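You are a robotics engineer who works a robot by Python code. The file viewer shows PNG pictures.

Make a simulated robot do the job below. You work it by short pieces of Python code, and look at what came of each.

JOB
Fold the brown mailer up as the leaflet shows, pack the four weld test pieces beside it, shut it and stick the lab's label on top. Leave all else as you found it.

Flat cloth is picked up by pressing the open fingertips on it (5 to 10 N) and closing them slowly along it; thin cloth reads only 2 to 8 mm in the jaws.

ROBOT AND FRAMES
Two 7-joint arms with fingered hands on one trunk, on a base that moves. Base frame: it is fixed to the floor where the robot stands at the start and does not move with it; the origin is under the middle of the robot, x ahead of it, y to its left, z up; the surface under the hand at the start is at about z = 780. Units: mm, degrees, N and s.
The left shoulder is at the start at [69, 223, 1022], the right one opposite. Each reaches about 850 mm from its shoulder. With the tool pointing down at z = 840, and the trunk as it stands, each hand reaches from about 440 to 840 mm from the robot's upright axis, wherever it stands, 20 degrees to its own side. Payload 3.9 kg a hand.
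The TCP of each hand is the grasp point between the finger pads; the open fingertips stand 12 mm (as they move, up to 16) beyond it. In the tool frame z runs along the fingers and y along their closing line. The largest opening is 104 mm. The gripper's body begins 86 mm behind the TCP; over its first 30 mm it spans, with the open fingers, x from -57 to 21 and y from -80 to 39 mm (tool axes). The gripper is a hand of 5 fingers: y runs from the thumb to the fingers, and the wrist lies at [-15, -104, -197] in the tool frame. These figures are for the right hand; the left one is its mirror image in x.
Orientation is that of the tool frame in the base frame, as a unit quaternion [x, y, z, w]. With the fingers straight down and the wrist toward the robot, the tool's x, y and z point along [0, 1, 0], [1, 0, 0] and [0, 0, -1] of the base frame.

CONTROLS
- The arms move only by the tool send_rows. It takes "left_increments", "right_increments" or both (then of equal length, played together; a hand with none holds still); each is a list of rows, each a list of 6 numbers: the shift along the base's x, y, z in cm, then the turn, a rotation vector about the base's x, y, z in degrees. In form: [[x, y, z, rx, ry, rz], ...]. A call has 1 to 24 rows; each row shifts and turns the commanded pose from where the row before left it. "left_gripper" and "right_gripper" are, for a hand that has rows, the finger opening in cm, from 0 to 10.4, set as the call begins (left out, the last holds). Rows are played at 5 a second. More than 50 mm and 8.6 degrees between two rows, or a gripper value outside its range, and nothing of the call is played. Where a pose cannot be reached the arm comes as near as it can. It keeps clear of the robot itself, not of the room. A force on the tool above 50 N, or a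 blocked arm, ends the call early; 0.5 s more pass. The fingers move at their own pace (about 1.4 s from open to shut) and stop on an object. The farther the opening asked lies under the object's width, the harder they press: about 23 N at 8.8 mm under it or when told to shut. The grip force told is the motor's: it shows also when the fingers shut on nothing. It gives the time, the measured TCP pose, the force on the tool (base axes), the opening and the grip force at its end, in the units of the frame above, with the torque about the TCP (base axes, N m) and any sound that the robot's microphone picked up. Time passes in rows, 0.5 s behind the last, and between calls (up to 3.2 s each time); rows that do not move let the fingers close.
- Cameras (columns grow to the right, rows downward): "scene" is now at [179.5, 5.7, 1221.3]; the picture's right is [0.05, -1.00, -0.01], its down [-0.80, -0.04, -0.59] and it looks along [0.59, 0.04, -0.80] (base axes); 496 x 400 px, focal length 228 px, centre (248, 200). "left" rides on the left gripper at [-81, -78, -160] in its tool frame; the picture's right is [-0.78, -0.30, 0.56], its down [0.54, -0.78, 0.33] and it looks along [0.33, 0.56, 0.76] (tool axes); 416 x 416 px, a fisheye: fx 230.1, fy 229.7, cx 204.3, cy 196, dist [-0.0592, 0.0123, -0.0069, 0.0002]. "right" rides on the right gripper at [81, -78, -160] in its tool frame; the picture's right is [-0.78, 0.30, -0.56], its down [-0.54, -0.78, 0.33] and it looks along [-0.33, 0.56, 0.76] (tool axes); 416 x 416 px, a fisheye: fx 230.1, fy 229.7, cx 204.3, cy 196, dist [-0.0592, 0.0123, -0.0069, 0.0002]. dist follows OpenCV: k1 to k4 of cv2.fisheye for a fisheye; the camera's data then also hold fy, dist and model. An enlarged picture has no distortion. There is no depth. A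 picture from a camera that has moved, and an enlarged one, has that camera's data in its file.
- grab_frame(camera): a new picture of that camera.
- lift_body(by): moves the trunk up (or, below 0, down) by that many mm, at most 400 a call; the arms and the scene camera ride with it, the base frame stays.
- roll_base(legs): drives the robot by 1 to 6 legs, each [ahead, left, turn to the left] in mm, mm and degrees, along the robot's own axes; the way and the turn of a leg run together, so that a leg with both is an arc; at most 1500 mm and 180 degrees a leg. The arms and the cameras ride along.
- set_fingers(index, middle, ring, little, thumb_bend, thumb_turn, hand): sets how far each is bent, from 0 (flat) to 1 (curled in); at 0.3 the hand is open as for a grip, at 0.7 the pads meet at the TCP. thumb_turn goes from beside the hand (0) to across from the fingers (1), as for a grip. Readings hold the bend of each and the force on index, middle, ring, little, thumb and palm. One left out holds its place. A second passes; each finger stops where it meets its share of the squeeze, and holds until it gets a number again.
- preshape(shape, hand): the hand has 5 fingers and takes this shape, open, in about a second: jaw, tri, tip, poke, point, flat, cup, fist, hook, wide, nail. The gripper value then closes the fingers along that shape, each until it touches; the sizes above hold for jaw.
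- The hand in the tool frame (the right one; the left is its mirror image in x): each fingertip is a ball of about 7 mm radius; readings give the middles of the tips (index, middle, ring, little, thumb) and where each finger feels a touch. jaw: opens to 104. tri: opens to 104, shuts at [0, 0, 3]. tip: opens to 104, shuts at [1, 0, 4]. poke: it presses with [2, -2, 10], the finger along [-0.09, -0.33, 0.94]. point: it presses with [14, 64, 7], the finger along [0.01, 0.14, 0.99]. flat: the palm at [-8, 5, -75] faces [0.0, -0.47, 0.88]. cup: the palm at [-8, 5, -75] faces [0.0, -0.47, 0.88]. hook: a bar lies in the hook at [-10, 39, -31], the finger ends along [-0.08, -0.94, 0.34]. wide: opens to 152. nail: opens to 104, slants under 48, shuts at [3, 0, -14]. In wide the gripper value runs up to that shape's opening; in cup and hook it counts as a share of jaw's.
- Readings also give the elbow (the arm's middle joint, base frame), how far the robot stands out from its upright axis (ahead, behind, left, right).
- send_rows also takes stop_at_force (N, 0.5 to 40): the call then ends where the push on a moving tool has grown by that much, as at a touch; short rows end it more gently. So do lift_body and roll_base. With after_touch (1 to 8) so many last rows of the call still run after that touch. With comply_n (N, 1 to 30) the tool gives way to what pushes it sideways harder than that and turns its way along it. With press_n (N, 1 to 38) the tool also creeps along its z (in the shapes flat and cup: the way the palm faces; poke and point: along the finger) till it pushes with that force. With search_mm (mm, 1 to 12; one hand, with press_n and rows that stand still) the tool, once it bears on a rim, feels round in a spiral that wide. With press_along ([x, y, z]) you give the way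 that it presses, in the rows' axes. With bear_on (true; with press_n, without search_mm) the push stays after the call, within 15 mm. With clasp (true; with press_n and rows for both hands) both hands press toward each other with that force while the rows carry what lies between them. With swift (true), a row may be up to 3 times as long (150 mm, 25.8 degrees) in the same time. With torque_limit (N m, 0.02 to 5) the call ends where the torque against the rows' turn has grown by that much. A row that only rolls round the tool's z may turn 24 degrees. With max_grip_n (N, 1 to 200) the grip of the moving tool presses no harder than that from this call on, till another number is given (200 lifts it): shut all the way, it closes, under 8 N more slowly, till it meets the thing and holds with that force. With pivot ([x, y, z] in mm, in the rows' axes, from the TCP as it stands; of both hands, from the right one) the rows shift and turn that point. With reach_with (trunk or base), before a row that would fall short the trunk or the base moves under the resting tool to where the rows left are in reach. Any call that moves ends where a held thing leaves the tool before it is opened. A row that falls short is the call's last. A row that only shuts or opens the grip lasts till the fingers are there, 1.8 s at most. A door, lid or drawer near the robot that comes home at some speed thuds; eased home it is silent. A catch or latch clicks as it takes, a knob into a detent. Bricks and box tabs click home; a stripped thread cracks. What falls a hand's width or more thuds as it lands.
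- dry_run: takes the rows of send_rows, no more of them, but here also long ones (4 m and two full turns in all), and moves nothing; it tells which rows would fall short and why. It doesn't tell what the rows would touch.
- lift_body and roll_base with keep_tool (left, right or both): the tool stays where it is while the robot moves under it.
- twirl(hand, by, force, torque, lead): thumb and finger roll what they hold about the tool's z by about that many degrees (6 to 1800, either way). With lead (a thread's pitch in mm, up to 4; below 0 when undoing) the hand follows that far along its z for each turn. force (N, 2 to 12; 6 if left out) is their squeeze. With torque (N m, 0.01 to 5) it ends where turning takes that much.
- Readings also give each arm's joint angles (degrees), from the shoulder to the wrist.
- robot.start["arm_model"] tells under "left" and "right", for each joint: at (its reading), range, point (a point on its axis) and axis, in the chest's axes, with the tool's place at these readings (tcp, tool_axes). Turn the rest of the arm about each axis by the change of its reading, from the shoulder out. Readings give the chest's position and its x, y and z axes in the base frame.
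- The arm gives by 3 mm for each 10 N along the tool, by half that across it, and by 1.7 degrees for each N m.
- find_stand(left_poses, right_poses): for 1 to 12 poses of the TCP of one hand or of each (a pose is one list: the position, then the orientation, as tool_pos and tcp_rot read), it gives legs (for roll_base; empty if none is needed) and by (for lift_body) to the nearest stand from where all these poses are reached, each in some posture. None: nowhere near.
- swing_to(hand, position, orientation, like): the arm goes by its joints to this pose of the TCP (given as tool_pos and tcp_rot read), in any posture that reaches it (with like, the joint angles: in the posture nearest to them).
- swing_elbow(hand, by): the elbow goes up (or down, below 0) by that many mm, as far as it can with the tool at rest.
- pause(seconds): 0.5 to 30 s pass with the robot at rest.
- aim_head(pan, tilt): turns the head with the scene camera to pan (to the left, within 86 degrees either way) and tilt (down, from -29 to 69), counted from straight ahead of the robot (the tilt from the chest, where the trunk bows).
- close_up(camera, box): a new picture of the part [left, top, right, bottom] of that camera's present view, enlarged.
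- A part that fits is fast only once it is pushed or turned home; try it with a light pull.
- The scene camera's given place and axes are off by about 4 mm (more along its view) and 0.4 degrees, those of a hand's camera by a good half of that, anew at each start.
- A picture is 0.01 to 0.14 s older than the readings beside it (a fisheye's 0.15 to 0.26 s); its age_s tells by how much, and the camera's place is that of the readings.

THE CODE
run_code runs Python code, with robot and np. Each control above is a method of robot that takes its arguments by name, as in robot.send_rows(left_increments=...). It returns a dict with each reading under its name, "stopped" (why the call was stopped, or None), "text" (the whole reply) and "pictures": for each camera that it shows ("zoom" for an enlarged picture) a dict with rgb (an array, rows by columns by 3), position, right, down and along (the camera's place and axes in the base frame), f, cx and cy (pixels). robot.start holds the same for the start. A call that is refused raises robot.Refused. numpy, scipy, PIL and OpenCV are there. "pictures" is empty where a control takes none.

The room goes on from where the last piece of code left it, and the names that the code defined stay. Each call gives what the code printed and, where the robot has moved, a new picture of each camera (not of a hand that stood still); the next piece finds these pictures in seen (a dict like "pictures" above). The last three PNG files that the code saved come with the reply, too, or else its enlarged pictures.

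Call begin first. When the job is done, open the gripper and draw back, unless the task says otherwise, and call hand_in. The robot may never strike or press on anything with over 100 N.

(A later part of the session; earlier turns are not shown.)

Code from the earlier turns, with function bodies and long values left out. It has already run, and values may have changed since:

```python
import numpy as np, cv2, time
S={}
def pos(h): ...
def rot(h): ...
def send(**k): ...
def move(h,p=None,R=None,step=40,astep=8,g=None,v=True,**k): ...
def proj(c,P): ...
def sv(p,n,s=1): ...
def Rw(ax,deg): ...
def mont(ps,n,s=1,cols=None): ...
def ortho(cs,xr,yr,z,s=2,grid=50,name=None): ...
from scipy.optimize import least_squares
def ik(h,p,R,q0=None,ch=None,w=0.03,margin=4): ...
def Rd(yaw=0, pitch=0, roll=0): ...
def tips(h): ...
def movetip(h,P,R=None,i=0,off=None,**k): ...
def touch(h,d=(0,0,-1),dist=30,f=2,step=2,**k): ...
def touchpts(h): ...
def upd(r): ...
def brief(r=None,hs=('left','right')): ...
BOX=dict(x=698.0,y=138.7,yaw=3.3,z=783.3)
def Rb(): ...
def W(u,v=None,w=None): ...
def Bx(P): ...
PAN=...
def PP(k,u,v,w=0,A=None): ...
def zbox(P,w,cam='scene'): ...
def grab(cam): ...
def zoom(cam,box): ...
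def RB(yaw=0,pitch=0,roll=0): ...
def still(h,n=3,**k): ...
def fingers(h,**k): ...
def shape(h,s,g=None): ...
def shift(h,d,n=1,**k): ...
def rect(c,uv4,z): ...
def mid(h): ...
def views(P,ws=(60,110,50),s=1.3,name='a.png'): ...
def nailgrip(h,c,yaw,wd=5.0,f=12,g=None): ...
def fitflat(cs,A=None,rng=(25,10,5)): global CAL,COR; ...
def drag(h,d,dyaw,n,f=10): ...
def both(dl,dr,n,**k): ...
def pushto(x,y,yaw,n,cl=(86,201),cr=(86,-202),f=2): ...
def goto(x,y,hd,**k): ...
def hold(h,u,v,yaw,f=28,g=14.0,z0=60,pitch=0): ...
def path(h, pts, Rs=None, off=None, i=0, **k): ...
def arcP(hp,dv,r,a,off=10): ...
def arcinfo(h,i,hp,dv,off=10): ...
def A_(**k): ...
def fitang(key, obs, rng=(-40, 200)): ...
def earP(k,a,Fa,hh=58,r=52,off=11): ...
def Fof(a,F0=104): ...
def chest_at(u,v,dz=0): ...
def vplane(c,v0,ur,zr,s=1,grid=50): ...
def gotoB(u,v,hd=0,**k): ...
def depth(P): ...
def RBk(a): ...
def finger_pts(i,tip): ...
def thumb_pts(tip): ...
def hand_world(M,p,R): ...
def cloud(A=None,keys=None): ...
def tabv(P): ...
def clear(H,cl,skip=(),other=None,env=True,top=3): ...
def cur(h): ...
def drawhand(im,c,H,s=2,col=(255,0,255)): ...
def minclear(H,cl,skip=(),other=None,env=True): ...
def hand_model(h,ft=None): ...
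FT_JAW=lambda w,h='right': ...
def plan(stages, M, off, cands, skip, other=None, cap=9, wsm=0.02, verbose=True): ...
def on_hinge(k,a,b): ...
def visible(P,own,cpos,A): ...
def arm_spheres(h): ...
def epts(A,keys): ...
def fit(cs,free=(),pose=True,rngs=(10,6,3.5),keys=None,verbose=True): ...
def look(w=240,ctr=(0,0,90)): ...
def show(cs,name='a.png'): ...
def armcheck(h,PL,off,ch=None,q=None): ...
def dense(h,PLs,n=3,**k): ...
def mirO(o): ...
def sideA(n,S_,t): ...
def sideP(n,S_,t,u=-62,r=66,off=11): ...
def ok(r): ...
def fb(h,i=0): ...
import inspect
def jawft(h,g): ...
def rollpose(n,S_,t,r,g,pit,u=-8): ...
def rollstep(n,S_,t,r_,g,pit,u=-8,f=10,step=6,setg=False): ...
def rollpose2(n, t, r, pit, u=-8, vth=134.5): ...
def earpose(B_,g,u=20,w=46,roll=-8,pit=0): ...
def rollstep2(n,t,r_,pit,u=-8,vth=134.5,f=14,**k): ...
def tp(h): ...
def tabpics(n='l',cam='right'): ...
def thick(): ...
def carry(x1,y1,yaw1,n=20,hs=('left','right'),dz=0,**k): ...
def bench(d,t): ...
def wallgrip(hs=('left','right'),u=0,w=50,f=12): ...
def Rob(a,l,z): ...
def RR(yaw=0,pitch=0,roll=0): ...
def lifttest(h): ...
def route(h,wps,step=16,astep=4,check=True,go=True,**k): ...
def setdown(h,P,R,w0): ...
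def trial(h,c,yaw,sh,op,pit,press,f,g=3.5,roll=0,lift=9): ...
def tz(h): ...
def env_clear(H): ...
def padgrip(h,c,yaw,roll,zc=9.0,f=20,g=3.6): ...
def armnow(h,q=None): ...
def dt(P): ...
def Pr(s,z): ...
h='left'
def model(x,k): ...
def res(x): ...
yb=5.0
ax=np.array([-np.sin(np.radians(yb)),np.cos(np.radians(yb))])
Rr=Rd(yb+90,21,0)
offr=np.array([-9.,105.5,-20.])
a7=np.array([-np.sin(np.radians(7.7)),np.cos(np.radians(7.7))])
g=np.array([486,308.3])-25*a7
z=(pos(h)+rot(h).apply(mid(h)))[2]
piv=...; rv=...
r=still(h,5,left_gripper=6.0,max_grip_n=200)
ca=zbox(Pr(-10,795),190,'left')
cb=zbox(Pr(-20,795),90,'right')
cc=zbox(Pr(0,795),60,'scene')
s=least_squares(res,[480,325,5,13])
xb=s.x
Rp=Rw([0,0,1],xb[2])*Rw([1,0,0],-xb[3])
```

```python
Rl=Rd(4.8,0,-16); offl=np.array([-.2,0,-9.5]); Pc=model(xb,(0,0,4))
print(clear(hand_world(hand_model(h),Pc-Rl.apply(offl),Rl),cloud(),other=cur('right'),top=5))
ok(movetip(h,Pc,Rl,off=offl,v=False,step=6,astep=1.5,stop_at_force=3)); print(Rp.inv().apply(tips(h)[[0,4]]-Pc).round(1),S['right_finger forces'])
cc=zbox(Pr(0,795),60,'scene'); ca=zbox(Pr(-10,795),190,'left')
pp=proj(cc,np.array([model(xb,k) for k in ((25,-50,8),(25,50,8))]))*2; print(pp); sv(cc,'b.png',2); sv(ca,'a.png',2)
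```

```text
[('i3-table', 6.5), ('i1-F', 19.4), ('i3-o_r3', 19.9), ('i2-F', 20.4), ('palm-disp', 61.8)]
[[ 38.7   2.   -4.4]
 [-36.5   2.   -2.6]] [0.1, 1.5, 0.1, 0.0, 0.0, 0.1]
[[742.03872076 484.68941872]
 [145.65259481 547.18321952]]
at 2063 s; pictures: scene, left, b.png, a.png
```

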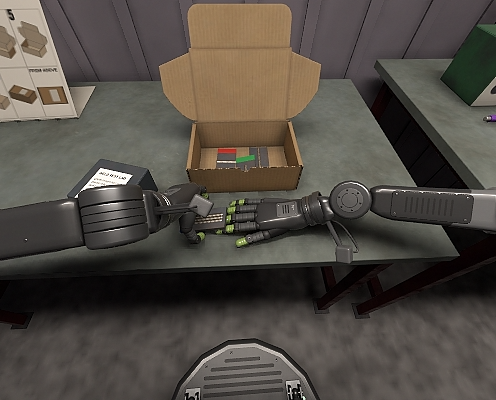

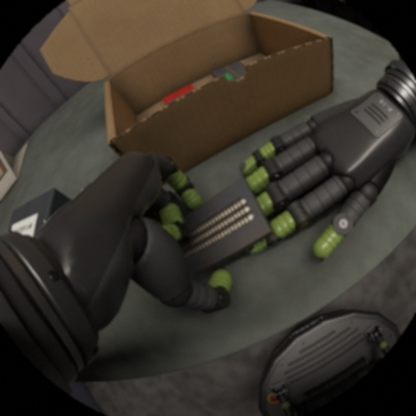

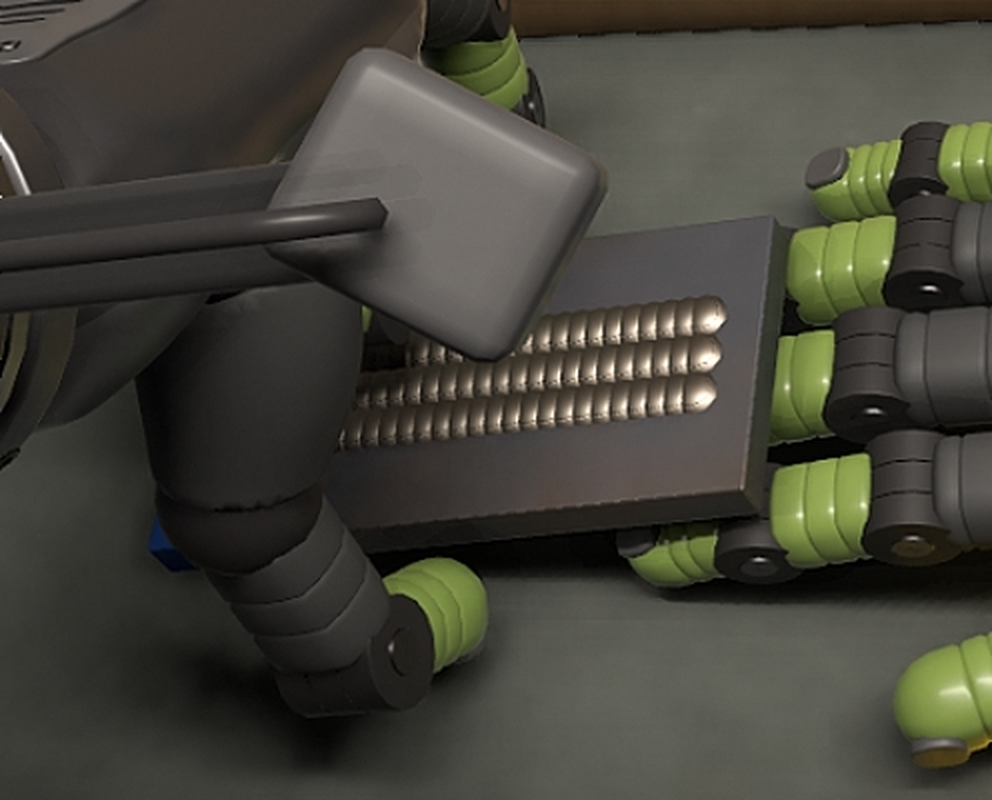

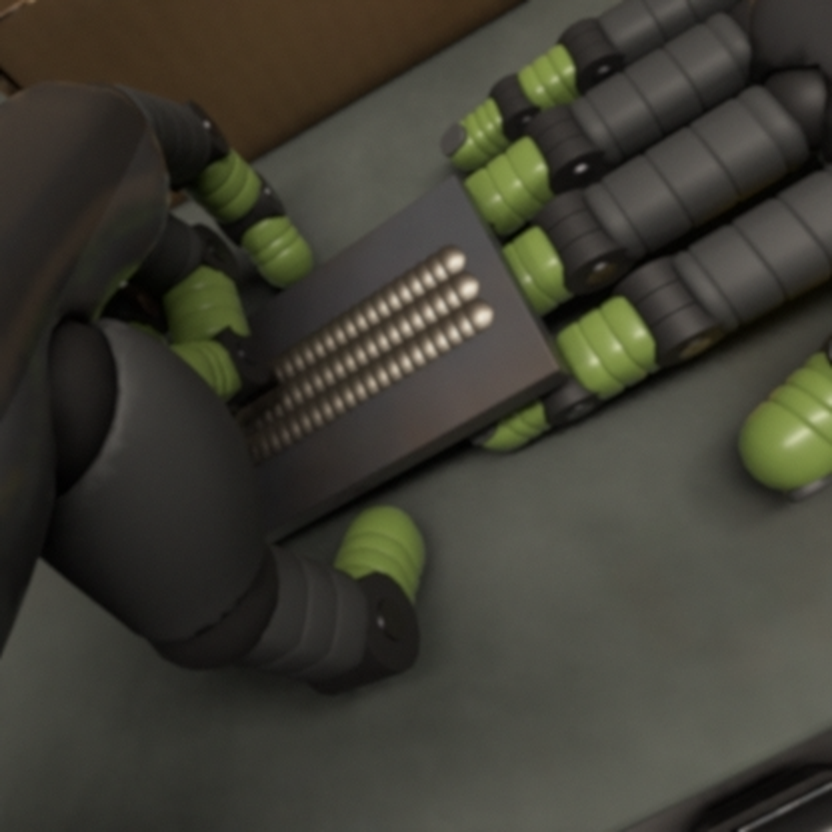

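```python
r=shift(h,Rp.apply([-1,-2.2,0]),2); print(Rp.inv().apply(tips(h)[[0,4]]-Pc).round(1))
r=still(h,8,left_gripper=3.0,max_grip_n=20); brief(r,(h,)); print(Rp.inv().apply(tips(h)[[0,4]]-Pc).round(1),S['right_finger forces'])
r=shift(h,[0,0,6],3)
r=shift('right',np.r_[-ax*50,2],5); 
P=pos(h)+rot(h).apply(mid(h)); ok(movetip(h,P,Rd(4.8),off=mid(h),v=False,astep=2.5)); upd(robot.pause(seconds=1)); print(tz(h),S[h+'_mean force'],S[h+'_finger forces'],S[h+'_finger_gap'],S[h+'_ft_torque'])
ca=zbox(P,170,'left'); cb=zbox(P,70,'right'); mont([ca,cb],'a.png',2)
```

```text
[[ 38.2  -2.1  -3.7]
 [-37.   -2.1  -1.9]]
left pos [480.6 272.9 791.3] tip [509.8 277.9 804.4] F [0.6, 2.2, 3.9] gap 45.8 ff [16.6, 0.0, 0.0, 0.0, 16.4, 0.0] J [82, 45, -78, 134, 43, -78, 88] touch [array([505.7, 277.1, 802.7]), None, None, None, array([454.8, 274.9, 802.6])]
[[ 28.4  -1.4   6. ]
 [-31.   -0.6   4. ]] [0.0, 4.1, 0.0, 0.1, 0.0, 0.0]
i:25.8/21.7 m:71.6/- r:79.2/- t:26.2/17.5 [-0.21, -0.07, -3.24] [17.3, 0.0, 0.0, 0.1, 18.2, 0.1] 41.8 [-0.01, -0.02, 0.02]
at 2072 s; pictures: scene, right, left, a.png
```

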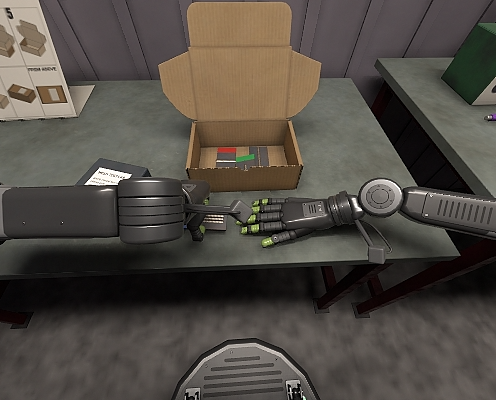

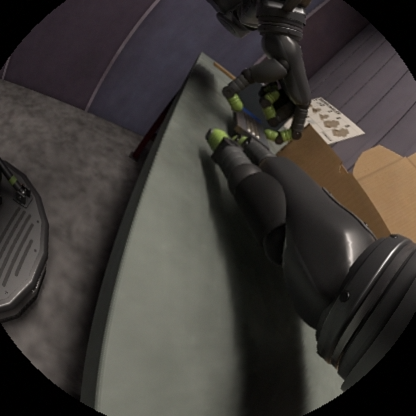

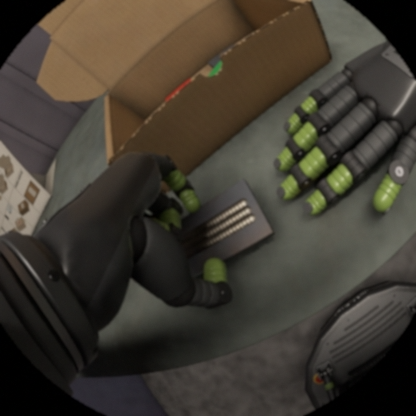

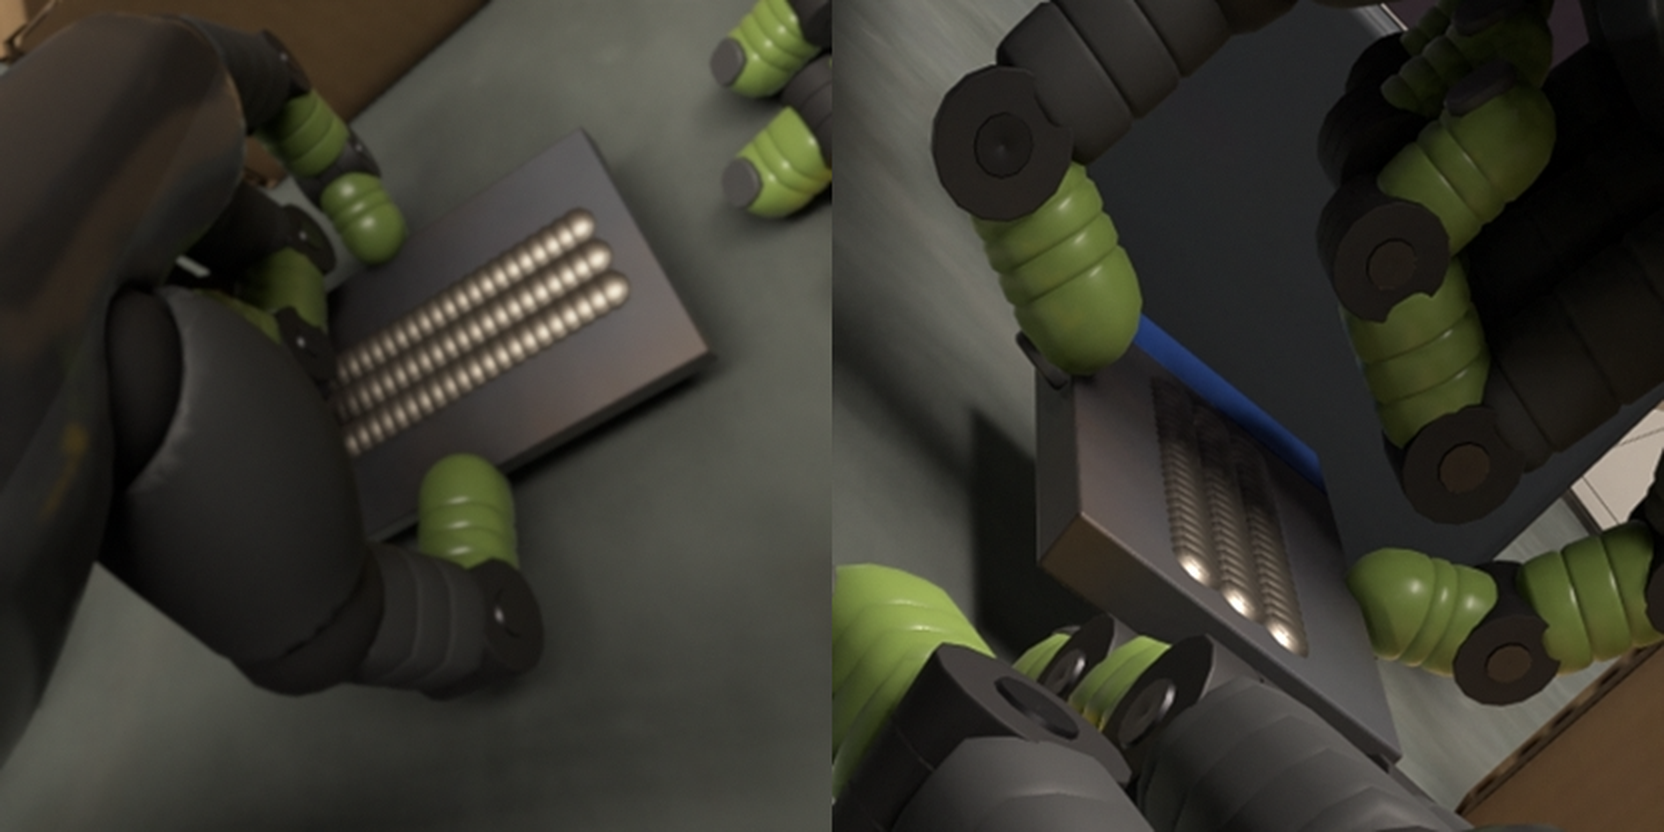

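```python
r=shift('right',[0,-40,60],4); ok(move('right',Rob(420,-330,960),RR(75,5),v=False,step=25)); armnow('right')
Rin=Rd(BOX['yaw']-90); z=(pos(h)+rot(h).apply(mid(h)))[2]
route(h,[(np.r_[W(-175,50,0)[:2],z],Rd(-35)),(np.r_[W(-160,35,0)[:2],z],Rin)],step=10,astep=4)
r=send(left_increments=[[0,0,.5,0,0,0],[0,0,-.5,0,0,0],[.6,0,0,0,0,0],[-.6,0,0,0,0,0],[0,.6,0,0,0,0],[0,-.6,0,0,0,0],[0.]*6]); brief(r,())
upd(robot.pause(seconds=2)); print(tz(h),S[h+'_mean force'],S[h+'_finger forces'],S[h+'_finger_gap'],S[h+'_ft_torque'])
route(h,[(W(-160,35,112),Rin),(W(5,35,112),Rin),(W(10,35,24),Rin)],go=False)
P=pos(h)+rot(h).apply(mid(h)); ca=zbox(P,170,'left'); cb=zbox(P,60,'right'); mont([ca,cb],'a.png',2)
```

```text
right [114.  82. -81. 105. 129. -82. -47.] [ 292. -385. 1040.] {'table': 277, 'neigh': 154, 'disp': 531}
[479. 233. 807.] [('t3-table', 18.3), ('t3-table', 18.3), ('t3-table', 18.4)] [ 89.  39. -83. 127.  56. -67.  46.] 0.0
[496. 221. 807.] [('t3-table', 18.3), ('t3-table', 18.3), ('t3-table', 18.3)] [ 82.  34. -72. 107.  90. -66. -22.] 0.0
[17.0, 0.0, 0.0, 0.0, 17.8, 0.1] 41.8 [-0.4, -0.2, -3.5]
i:25.7/21.7 m:71.3/- r:78.9/- t:26.2/17.9 [-0.14, -0.23, -3.11] [17.0, 0.0, 0.0, 0.1, 17.8, 0.0] 41.8 [0.01, 0.0, -0.03]
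[496. 221. 895.] [('t3-table', 47.5), ('t3-table', 76.9), ('t3-table', 107.1)] [100.  35. -78. 107. 104. -66. -19.] 0.0
[659. 250. 895.] [('t3-table', 107.1), ('t3-table', 107.1), ('t3-table', 107.1)] [100.  17. -75.  60. 109. -77. -49.] 0.0
[663. 251. 807.] [('t3-base', 16.4), ('i3-base', 16.8), ('l1-L', 21.3)] [ 92.  16. -77.  58. 106. -70. -54.] 0.0
at 2086 s; pictures: scene, right, left, a.png
```

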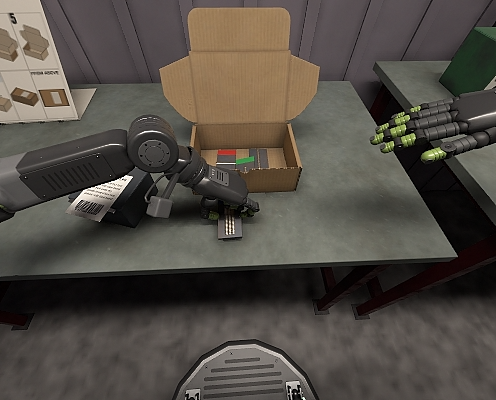

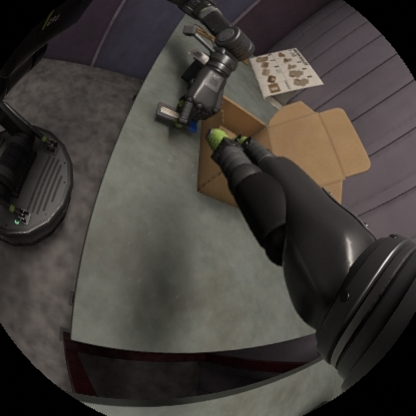

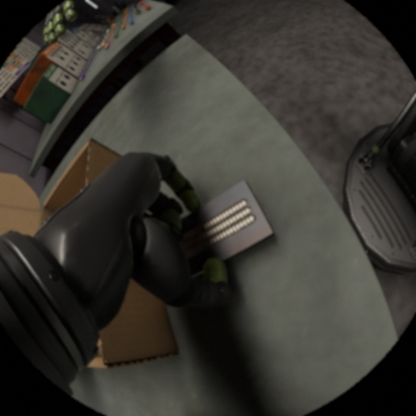

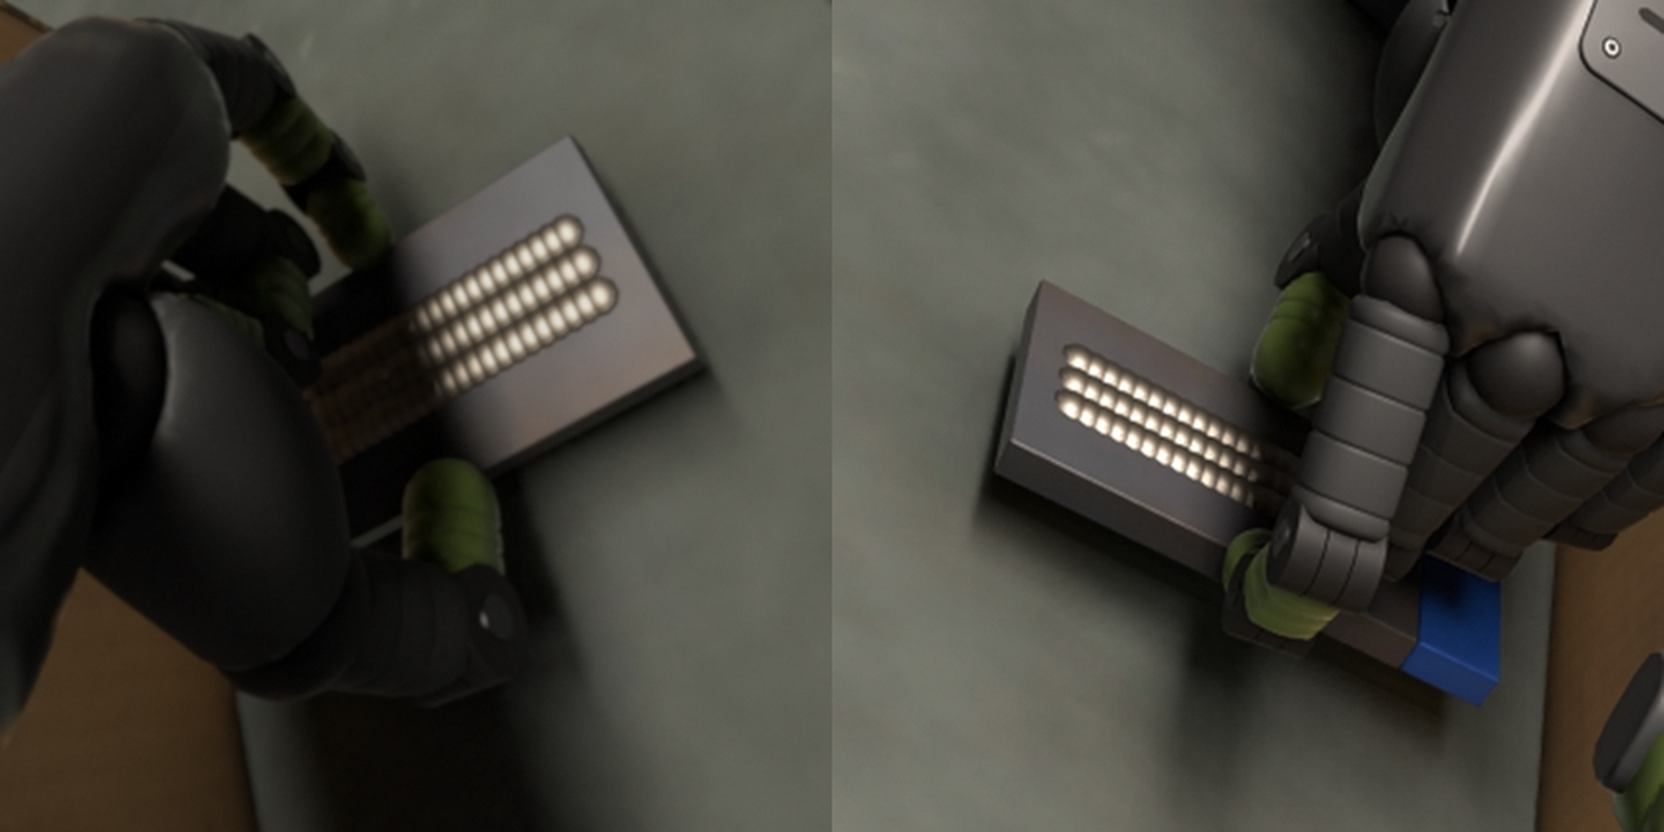

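```python
route(h,[(W(-158,35,114),Rin),(W(6,35,114),Rin),(W(11,35,38),Rin)],step=14,check=False)
r=touch(h,dist=28,f=2.5,step=2); brief(r,()); print(Bx(tips(h)[[0,4]]).round(1),S[h+'_force'],S[h+'_finger forces'])
ca=zbox(W(10,35,15),220,'left'); sv(ca,'a.png',2)
```

```text
[17.9, 0.0, 0.0, 0.0, 18.5, 0.0] 45.9 [-0.1, -0.5, -2.9]
  | stopped in row 11 (left hand): the force on the tool changed by as much as was asked; the commanded pose now lies on the row's line, as far along as the tool got
[[10.   3.9 22.1]
 [ 8.2 63.5 22.7]] [-0.2, -0.2, -1.7] [18.3, 0.1, 0.0, 0.1, 19.3, 0.0]
at 2096 s; pictures: scene, left, a.png
```

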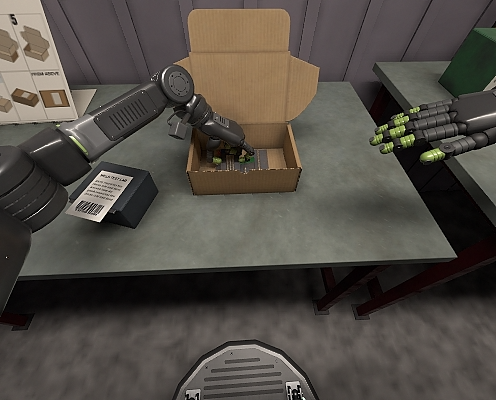

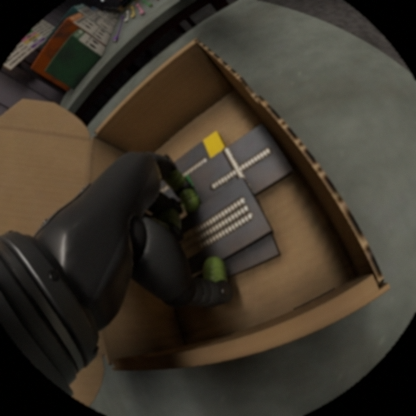

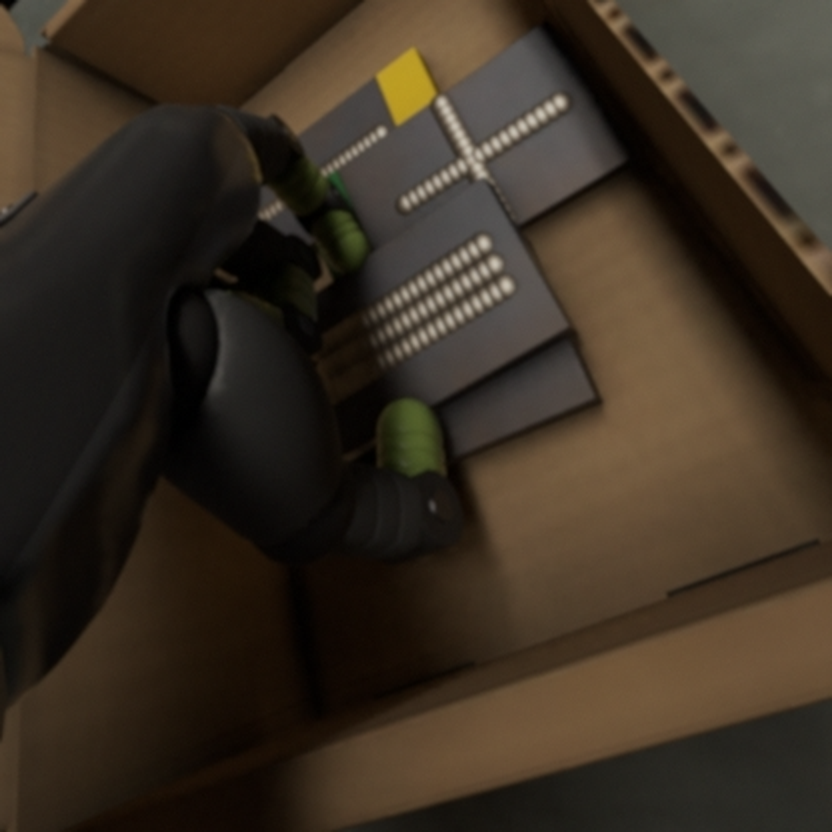

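```python
r=shift(h,[0,0,2],1); r=shift(h,Rb().apply([0,9,0]),3); r=touch(h,dist=8,f=2.5,step=1); print(Bx(tips(h)[[0,4]]).round(1),S[h+'_force'])
r=send(left_increments=[[0.]*6,[0.]*6,[0,0,.15,0,0,0],[0,0,.15,0,0,0],[0,0,.1,0,0,0],[0.]*6],left_gripper=6.0,max_grip_n=200); brief(r,()); print(S[h+'_finger forces'],S[h+'_force'])
r=shift(h,[0,0,24],6); ok(movetip(h,W(0,44,135),Rin,off=mid(h),step=20,v=False))
shape(h,'jaw',4.0)
ca=zbox(W(0,0,5),220,'left'); sv(ca,'a.png',2.3)
```

```text
[[ 7.9 13.  21.7]
 [ 9.9 70.9 22.8]] [0.4, -0.4, -1.6]
[5.7, 0.0, 0.0, 0.0, 0.1, 0.1] [0.0, 2.9, 5.0]
at 2107 s; pictures: scene, left, a.png
```

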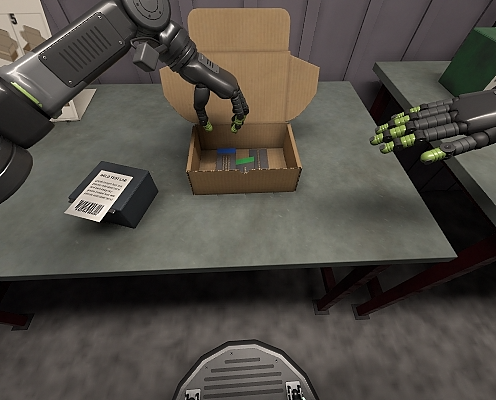

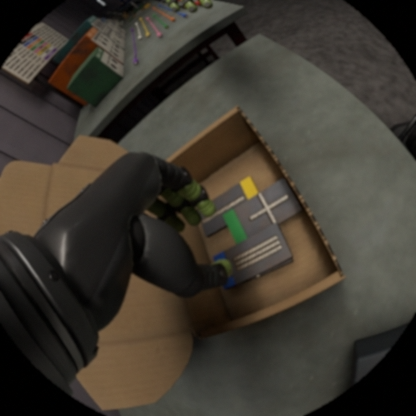

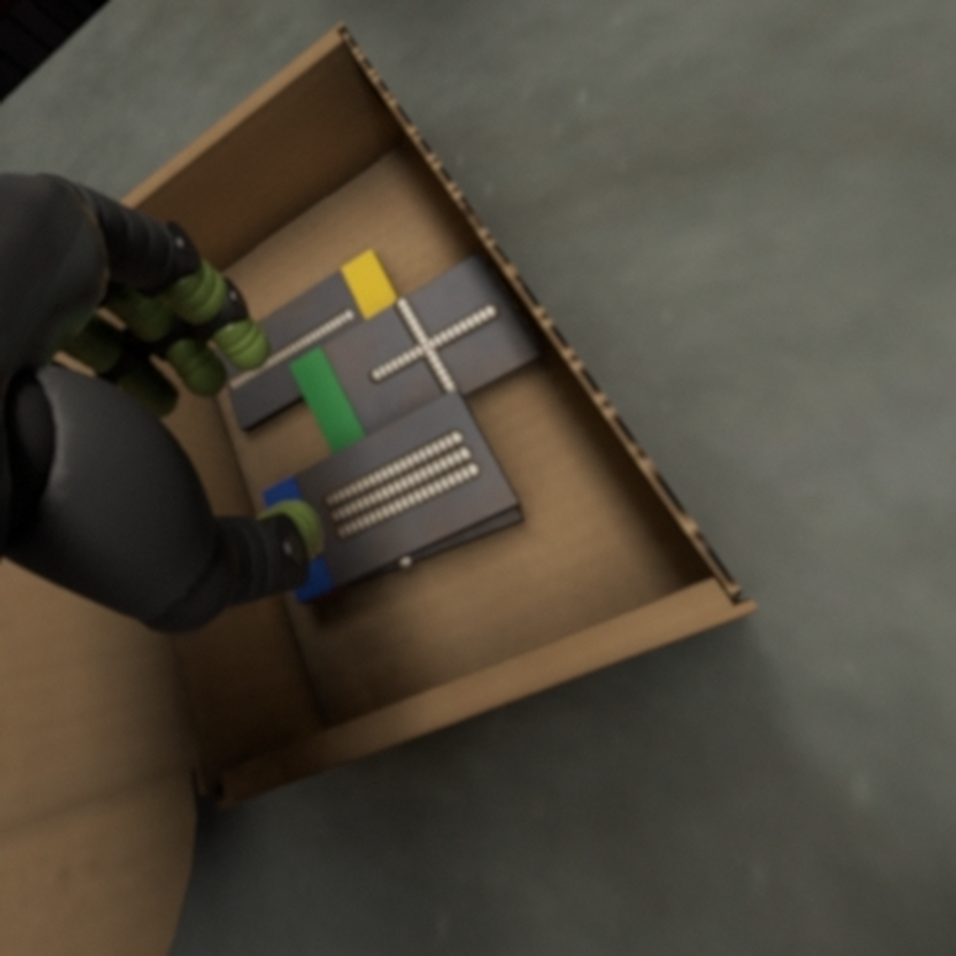

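```python
ok(move('left',W(-130,170,170),RB(-75),v=False,step=25)); shape('right','jaw',4.0); ok(move('right',W(-130,-170,170),RB(75),v=False,step=25))
p=bench(-250,432); goto(p[0],p[1],10.1); upd(robot.aim_head(pan=0,tilt=42))
cs=look(200); fit(cs,['L','T','Wl','Wr']); armnow('left'); armnow('right')
for hh,s_ in (('left',1),('right',-1)):
    q=None
    for th in (0,12,24,36):
        Rt=Rw(Rb().apply([0,1,0]),th); pv=W(80,0,-2.8); P=pv+Rt.apply(W(0,s_*120,50)-pv); q,e=ik(hh,P,Rt*RB(-90*s_),q); print(th,e,end=' '); armnow(hh,q)
```

```text
base [162.3, 126.3, 10.4]
n 377 med 0.57 {'x': 660.3, 'y': 214.2, 'yaw': 10.2, 'z': 783.3} {'L': -20.2, 'T': -2.2, 'Wl': -2.2, 'Wr': -0.7}
left [106.  53. -71. 106. 111. -75. -20.] [ 349.  643. 1045.] {'table': 205, 'neigh': 671, 'disp': 165}
right [116.  60. -84. 106. 118. -72. -27.] [ 489. -318. 1068.] {'table': 223, 'neigh': 132, 'disp': 498}
0 0.0 left [ 93.  44. -76.  95. 109. -70. -43.] [392. 613. 989.] {'table': 153, 'neigh': 671, 'disp': 98}
12 0.0 left [ 95.  37. -76.  80. 117. -81. -44.] [422. 586. 994.] {'table': 158, 'neigh': 671, 'disp': 88}
24 0.0 left [ 96.  28. -76.  61. 123. -94. -46.] [454. 547. 999.] {'table': 163, 'neigh': 671, 'disp': 86}
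36 0.0 left [  98.   15.  -76.   34.  126. -108.  -51.] [ 490.  483. 1006.] {'table': 170, 'neigh': 671, 'disp': 93}
0 0.0 right [101.  46. -88.  96. 115. -64. -46.] [ 546. -255. 1021.] {'table': 185, 'neigh': 95, 'disp': 426}
12 0.0 right [102.  39. -87.  81. 124. -76. -48.] [ 565. -220. 1023.] {'table': 187, 'neigh': 107, 'disp': 441}
24 0.0 right [101.  30. -86.  62. 131. -90. -49.] [ 583. -173. 1022.] {'table': 186, 'neigh': 129, 'disp': 457}
36 0.0 right [ 100.   18.  -86.   36.  135. -106.  -52.] [ 596. -102. 1017.] {'table': 181, 'neigh': 173, 'disp': 458}
at 2117 s; pictures: scene, right, left, 2574_zoom.png
```

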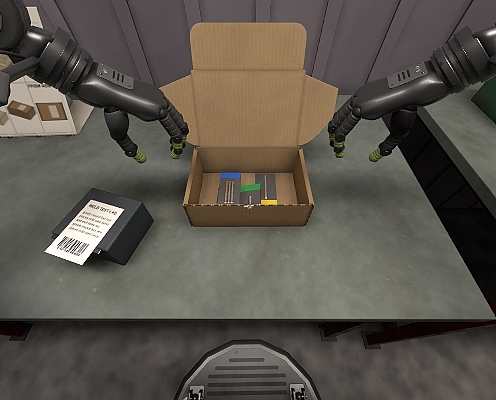

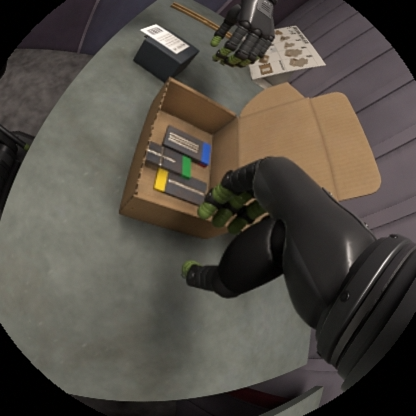

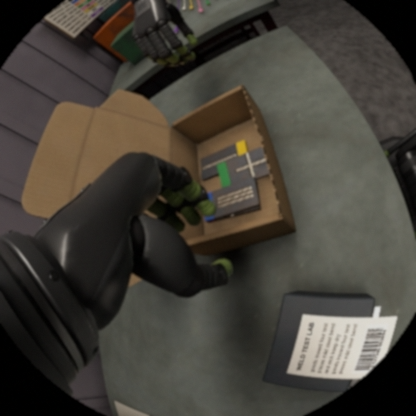

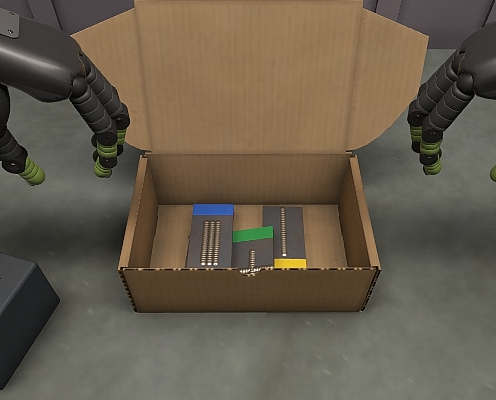

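```python
wallgrip(u=-4,w=48,f=18); print(S['left_finger forces'],S['right_finger forces'])
PV=W(80,0,-2.8); TH=0
def tilt(d,n):
    global TH
    rv=Rb().apply([0,1,0])*d/n; row=[0,0,0,*map(float,rv)]
    r=send(left_increments=[row]*n,right_increments=[row]*n,pivot=[float(x) for x in PV-pos('right')]); TH+=d; brief(r,()); print(TH,S['left_force'],S['right_force'],S['left_finger forces'],S['right_finger forces'])
tilt(18,12)
mont([grab('left'),grab('right')],'a.png',2)
```

```text
[9.4, 3.3, 1.9, 3.3, 15.4, 0.0] [8.4, 4.1, 3.1, 2.4, 17.5, 0.0]
18 [-0.2, 0.6, -6.8] [1.0, 0.3, -5.7] [8.1, 2.4, 1.3, 3.4, 15.4, 0.0] [7.4, 3.5, 3.0, 2.0, 16.0, 0.0]
at 2128 s; pictures: scene, right, left, a.png
```

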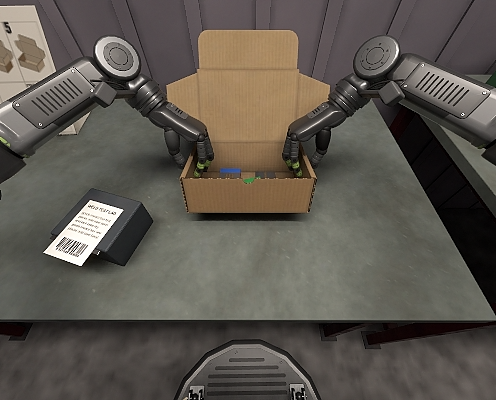

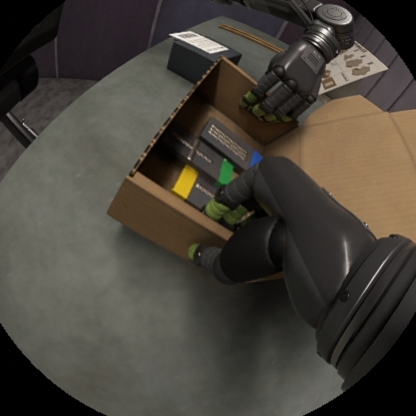

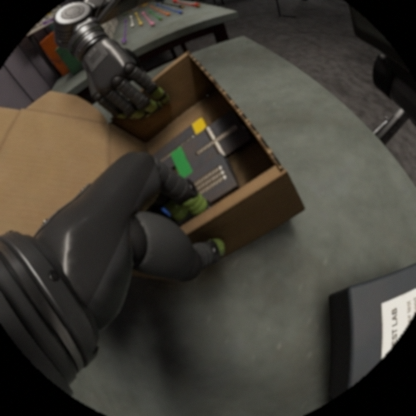

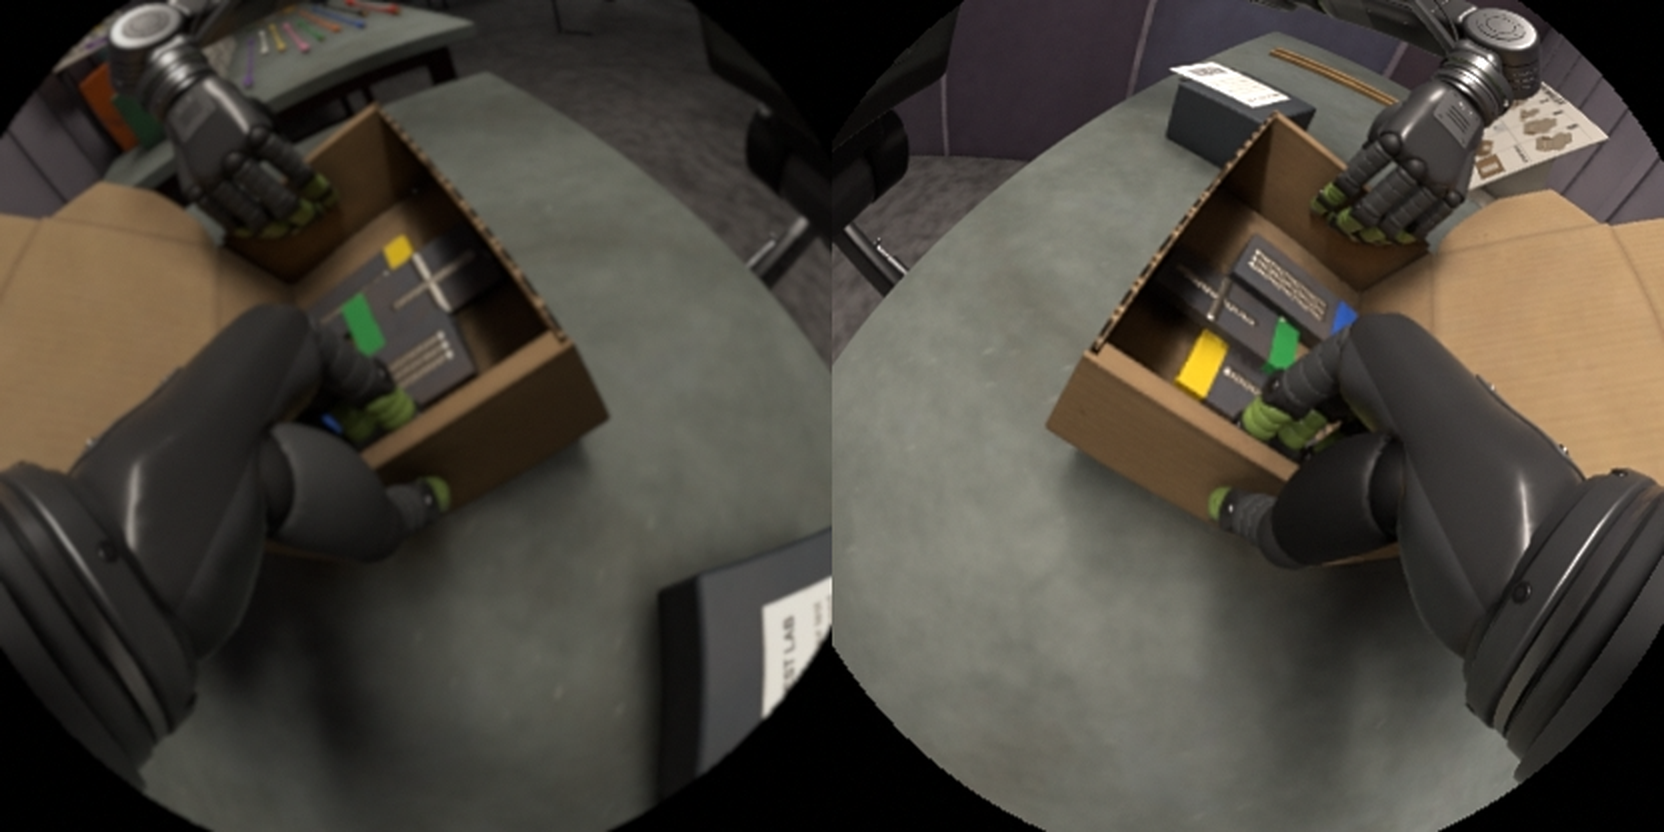

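```python
ims=[]
for i in range(3):
    tilt(4,4); upd(robot.pause(seconds=.5)); ims.append(zoom('right',[110,70,290,250]))
mont(ims,'a.png',1.5)
```

```text
22 [-0.3, -1.9, -7.7] [0.0, 1.3, -5.6] [8.4, 2.5, 1.6, 3.9, 15.1, 0.1] [8.4, 3.9, 3.1, 1.9, 15.9, 0.0]
26 [-0.1, 0.4, -8.3] [-0.8, -0.4, -5.6] [7.9, 2.3, 1.7, 3.0, 15.8, 0.0] [7.4, 3.4, 3.2, 2.4, 17.3, 0.0]
30 [1.0, 1.0, -9.1] [0.9, -0.5, -6.8] [7.7, 2.7, 1.7, 2.3, 15.0, 0.1] [7.0, 3.1, 3.2, 3.6, 17.9, 0.0]
at 2134 s; pictures: scene, right, left, a.png
```

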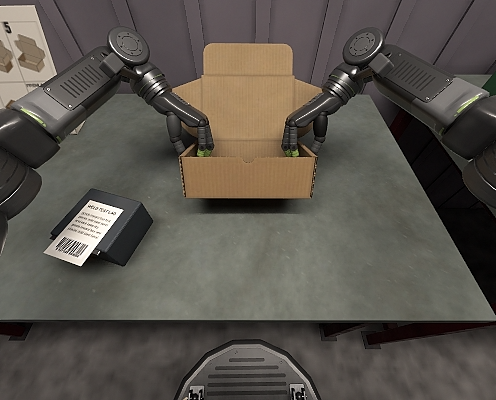

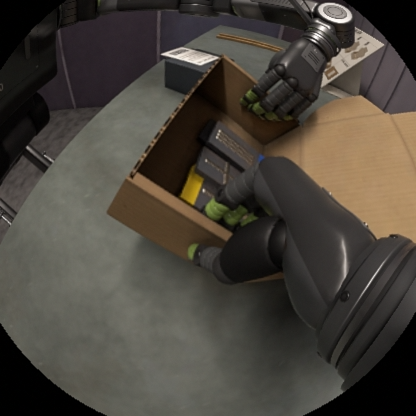

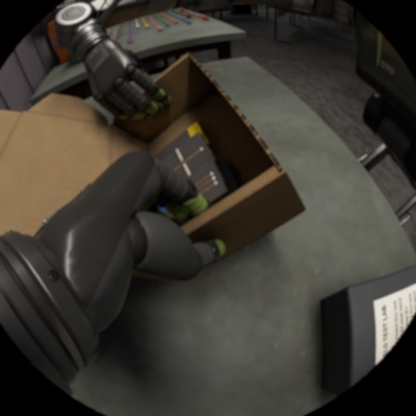

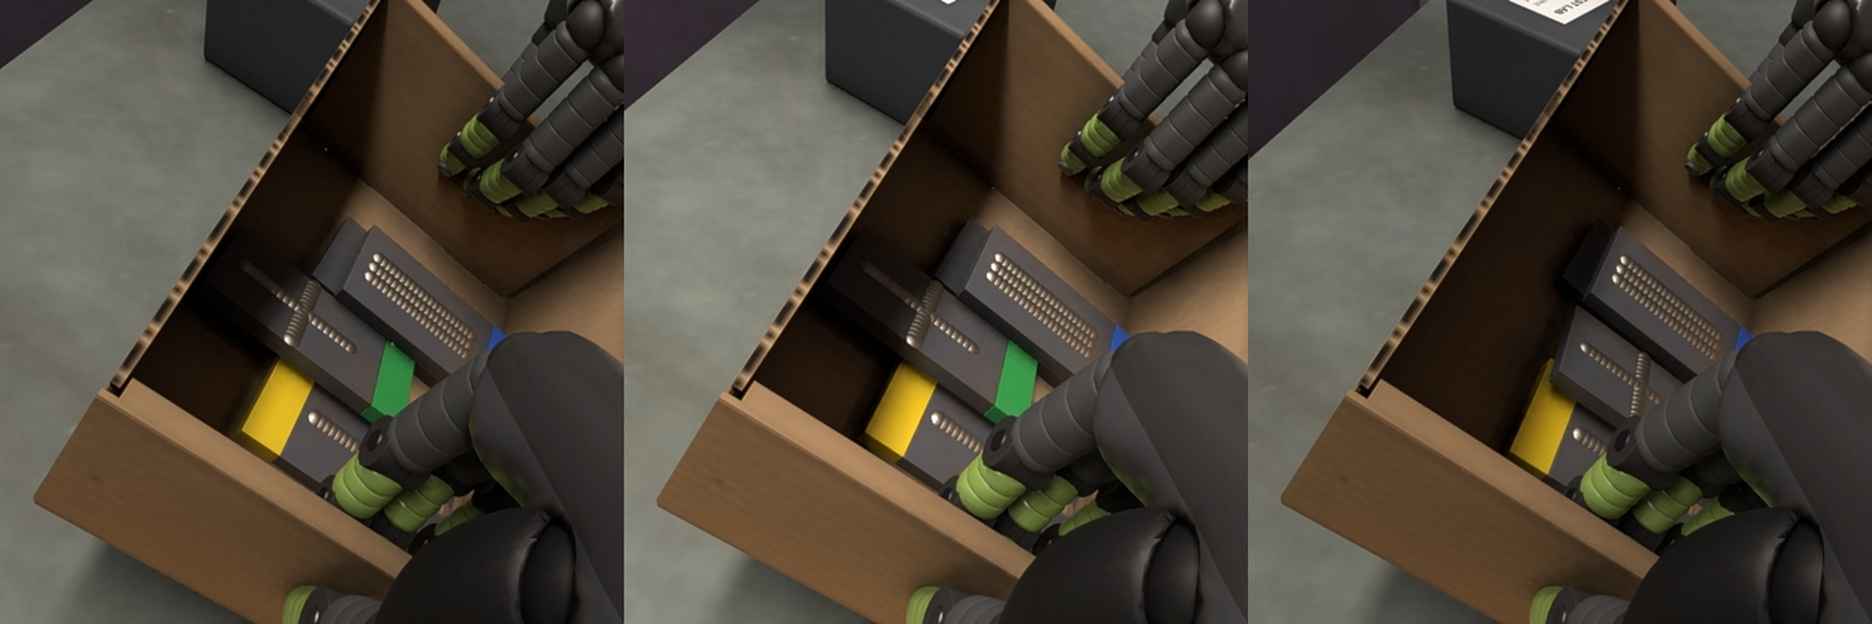

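```python
tilt(-24,16); tilt(-6,8)
r=send(left_increments=[[0.]*6]*5,right_increments=[[0.]*6]*5,left_gripper=4.0,right_gripper=4.0,max_grip_n=200); brief(r,())
r=send(left_increments=[[0,0,1.5,0,0,0]]*7,right_increments=[[0,0,1.5,0,0,0]]*7); brief(r,())
ok(move('left',W(-60,170,170),RB(-80),v=False,step=25)); ok(move('right',W(-60,-170,170),RB(80),v=False,step=25))
cs=look(220); fit(cs,['L','T','Wl','Wr','F','B']); show(cs)
mont([zbox(W(0,0,20),200,'left'),zbox(W(0,0,20),200,'right')],'b.png',2.2)
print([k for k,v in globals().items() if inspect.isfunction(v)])
for k in ('L','T','Wl','Wr','F'): print(k,PAN[k])
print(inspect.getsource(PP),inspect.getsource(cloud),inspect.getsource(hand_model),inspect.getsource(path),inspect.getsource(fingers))
```

```text
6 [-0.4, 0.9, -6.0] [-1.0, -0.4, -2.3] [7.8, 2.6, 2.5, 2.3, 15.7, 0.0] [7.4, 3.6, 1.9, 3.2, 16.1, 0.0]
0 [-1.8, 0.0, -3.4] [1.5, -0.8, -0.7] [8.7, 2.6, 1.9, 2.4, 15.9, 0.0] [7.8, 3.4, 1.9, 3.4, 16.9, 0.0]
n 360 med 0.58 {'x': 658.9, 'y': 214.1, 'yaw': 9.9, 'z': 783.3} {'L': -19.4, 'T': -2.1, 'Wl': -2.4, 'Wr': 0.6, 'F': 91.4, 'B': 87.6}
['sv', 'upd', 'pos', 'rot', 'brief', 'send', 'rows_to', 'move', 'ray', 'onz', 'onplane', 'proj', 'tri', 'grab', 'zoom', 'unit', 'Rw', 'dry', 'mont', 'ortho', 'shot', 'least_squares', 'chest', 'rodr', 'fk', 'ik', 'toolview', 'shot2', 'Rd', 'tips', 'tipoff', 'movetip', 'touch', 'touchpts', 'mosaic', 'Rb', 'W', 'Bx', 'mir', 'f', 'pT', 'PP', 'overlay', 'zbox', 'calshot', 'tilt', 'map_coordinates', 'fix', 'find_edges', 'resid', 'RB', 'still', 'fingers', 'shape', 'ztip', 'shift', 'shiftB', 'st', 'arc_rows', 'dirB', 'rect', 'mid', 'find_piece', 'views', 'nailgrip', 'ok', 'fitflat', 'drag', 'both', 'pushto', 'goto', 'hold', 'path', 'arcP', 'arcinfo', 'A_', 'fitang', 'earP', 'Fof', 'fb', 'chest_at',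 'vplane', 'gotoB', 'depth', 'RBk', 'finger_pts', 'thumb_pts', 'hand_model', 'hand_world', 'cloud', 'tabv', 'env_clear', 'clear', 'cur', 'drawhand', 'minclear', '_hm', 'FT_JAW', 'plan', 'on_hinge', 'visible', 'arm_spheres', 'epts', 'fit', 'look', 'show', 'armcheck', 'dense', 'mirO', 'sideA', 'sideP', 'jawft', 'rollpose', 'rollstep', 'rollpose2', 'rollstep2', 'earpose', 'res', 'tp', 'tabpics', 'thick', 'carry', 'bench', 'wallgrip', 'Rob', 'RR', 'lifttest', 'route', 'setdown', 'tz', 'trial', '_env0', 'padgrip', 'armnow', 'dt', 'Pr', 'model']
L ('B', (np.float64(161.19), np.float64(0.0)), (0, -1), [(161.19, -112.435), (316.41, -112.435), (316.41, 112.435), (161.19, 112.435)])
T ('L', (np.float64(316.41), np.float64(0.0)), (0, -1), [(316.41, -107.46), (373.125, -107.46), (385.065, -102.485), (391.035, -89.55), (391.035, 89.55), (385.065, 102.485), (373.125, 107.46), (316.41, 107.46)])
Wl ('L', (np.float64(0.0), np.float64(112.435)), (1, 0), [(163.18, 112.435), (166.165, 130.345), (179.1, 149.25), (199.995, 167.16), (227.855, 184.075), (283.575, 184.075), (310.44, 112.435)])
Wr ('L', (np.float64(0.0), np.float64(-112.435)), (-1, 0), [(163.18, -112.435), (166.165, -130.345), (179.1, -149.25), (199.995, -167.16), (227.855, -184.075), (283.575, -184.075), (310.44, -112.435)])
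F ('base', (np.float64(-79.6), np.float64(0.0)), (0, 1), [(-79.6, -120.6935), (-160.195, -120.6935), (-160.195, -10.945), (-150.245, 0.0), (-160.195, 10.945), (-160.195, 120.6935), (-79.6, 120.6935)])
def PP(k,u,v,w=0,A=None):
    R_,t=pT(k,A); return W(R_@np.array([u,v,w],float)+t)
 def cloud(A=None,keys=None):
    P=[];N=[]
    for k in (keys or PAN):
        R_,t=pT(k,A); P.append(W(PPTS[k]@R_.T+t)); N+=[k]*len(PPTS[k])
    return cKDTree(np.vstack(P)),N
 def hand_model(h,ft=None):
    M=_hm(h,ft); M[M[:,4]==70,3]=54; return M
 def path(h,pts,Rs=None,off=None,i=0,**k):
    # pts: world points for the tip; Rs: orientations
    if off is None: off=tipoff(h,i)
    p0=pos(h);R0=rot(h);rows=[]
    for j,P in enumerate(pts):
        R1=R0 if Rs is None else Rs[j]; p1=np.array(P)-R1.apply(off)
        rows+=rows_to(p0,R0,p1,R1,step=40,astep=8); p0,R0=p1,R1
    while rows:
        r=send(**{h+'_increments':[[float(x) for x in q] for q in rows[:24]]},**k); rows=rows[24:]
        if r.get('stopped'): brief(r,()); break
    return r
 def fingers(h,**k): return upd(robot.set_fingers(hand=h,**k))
at 2149 s; pictures: scene, right, left, a.png, b.png
```

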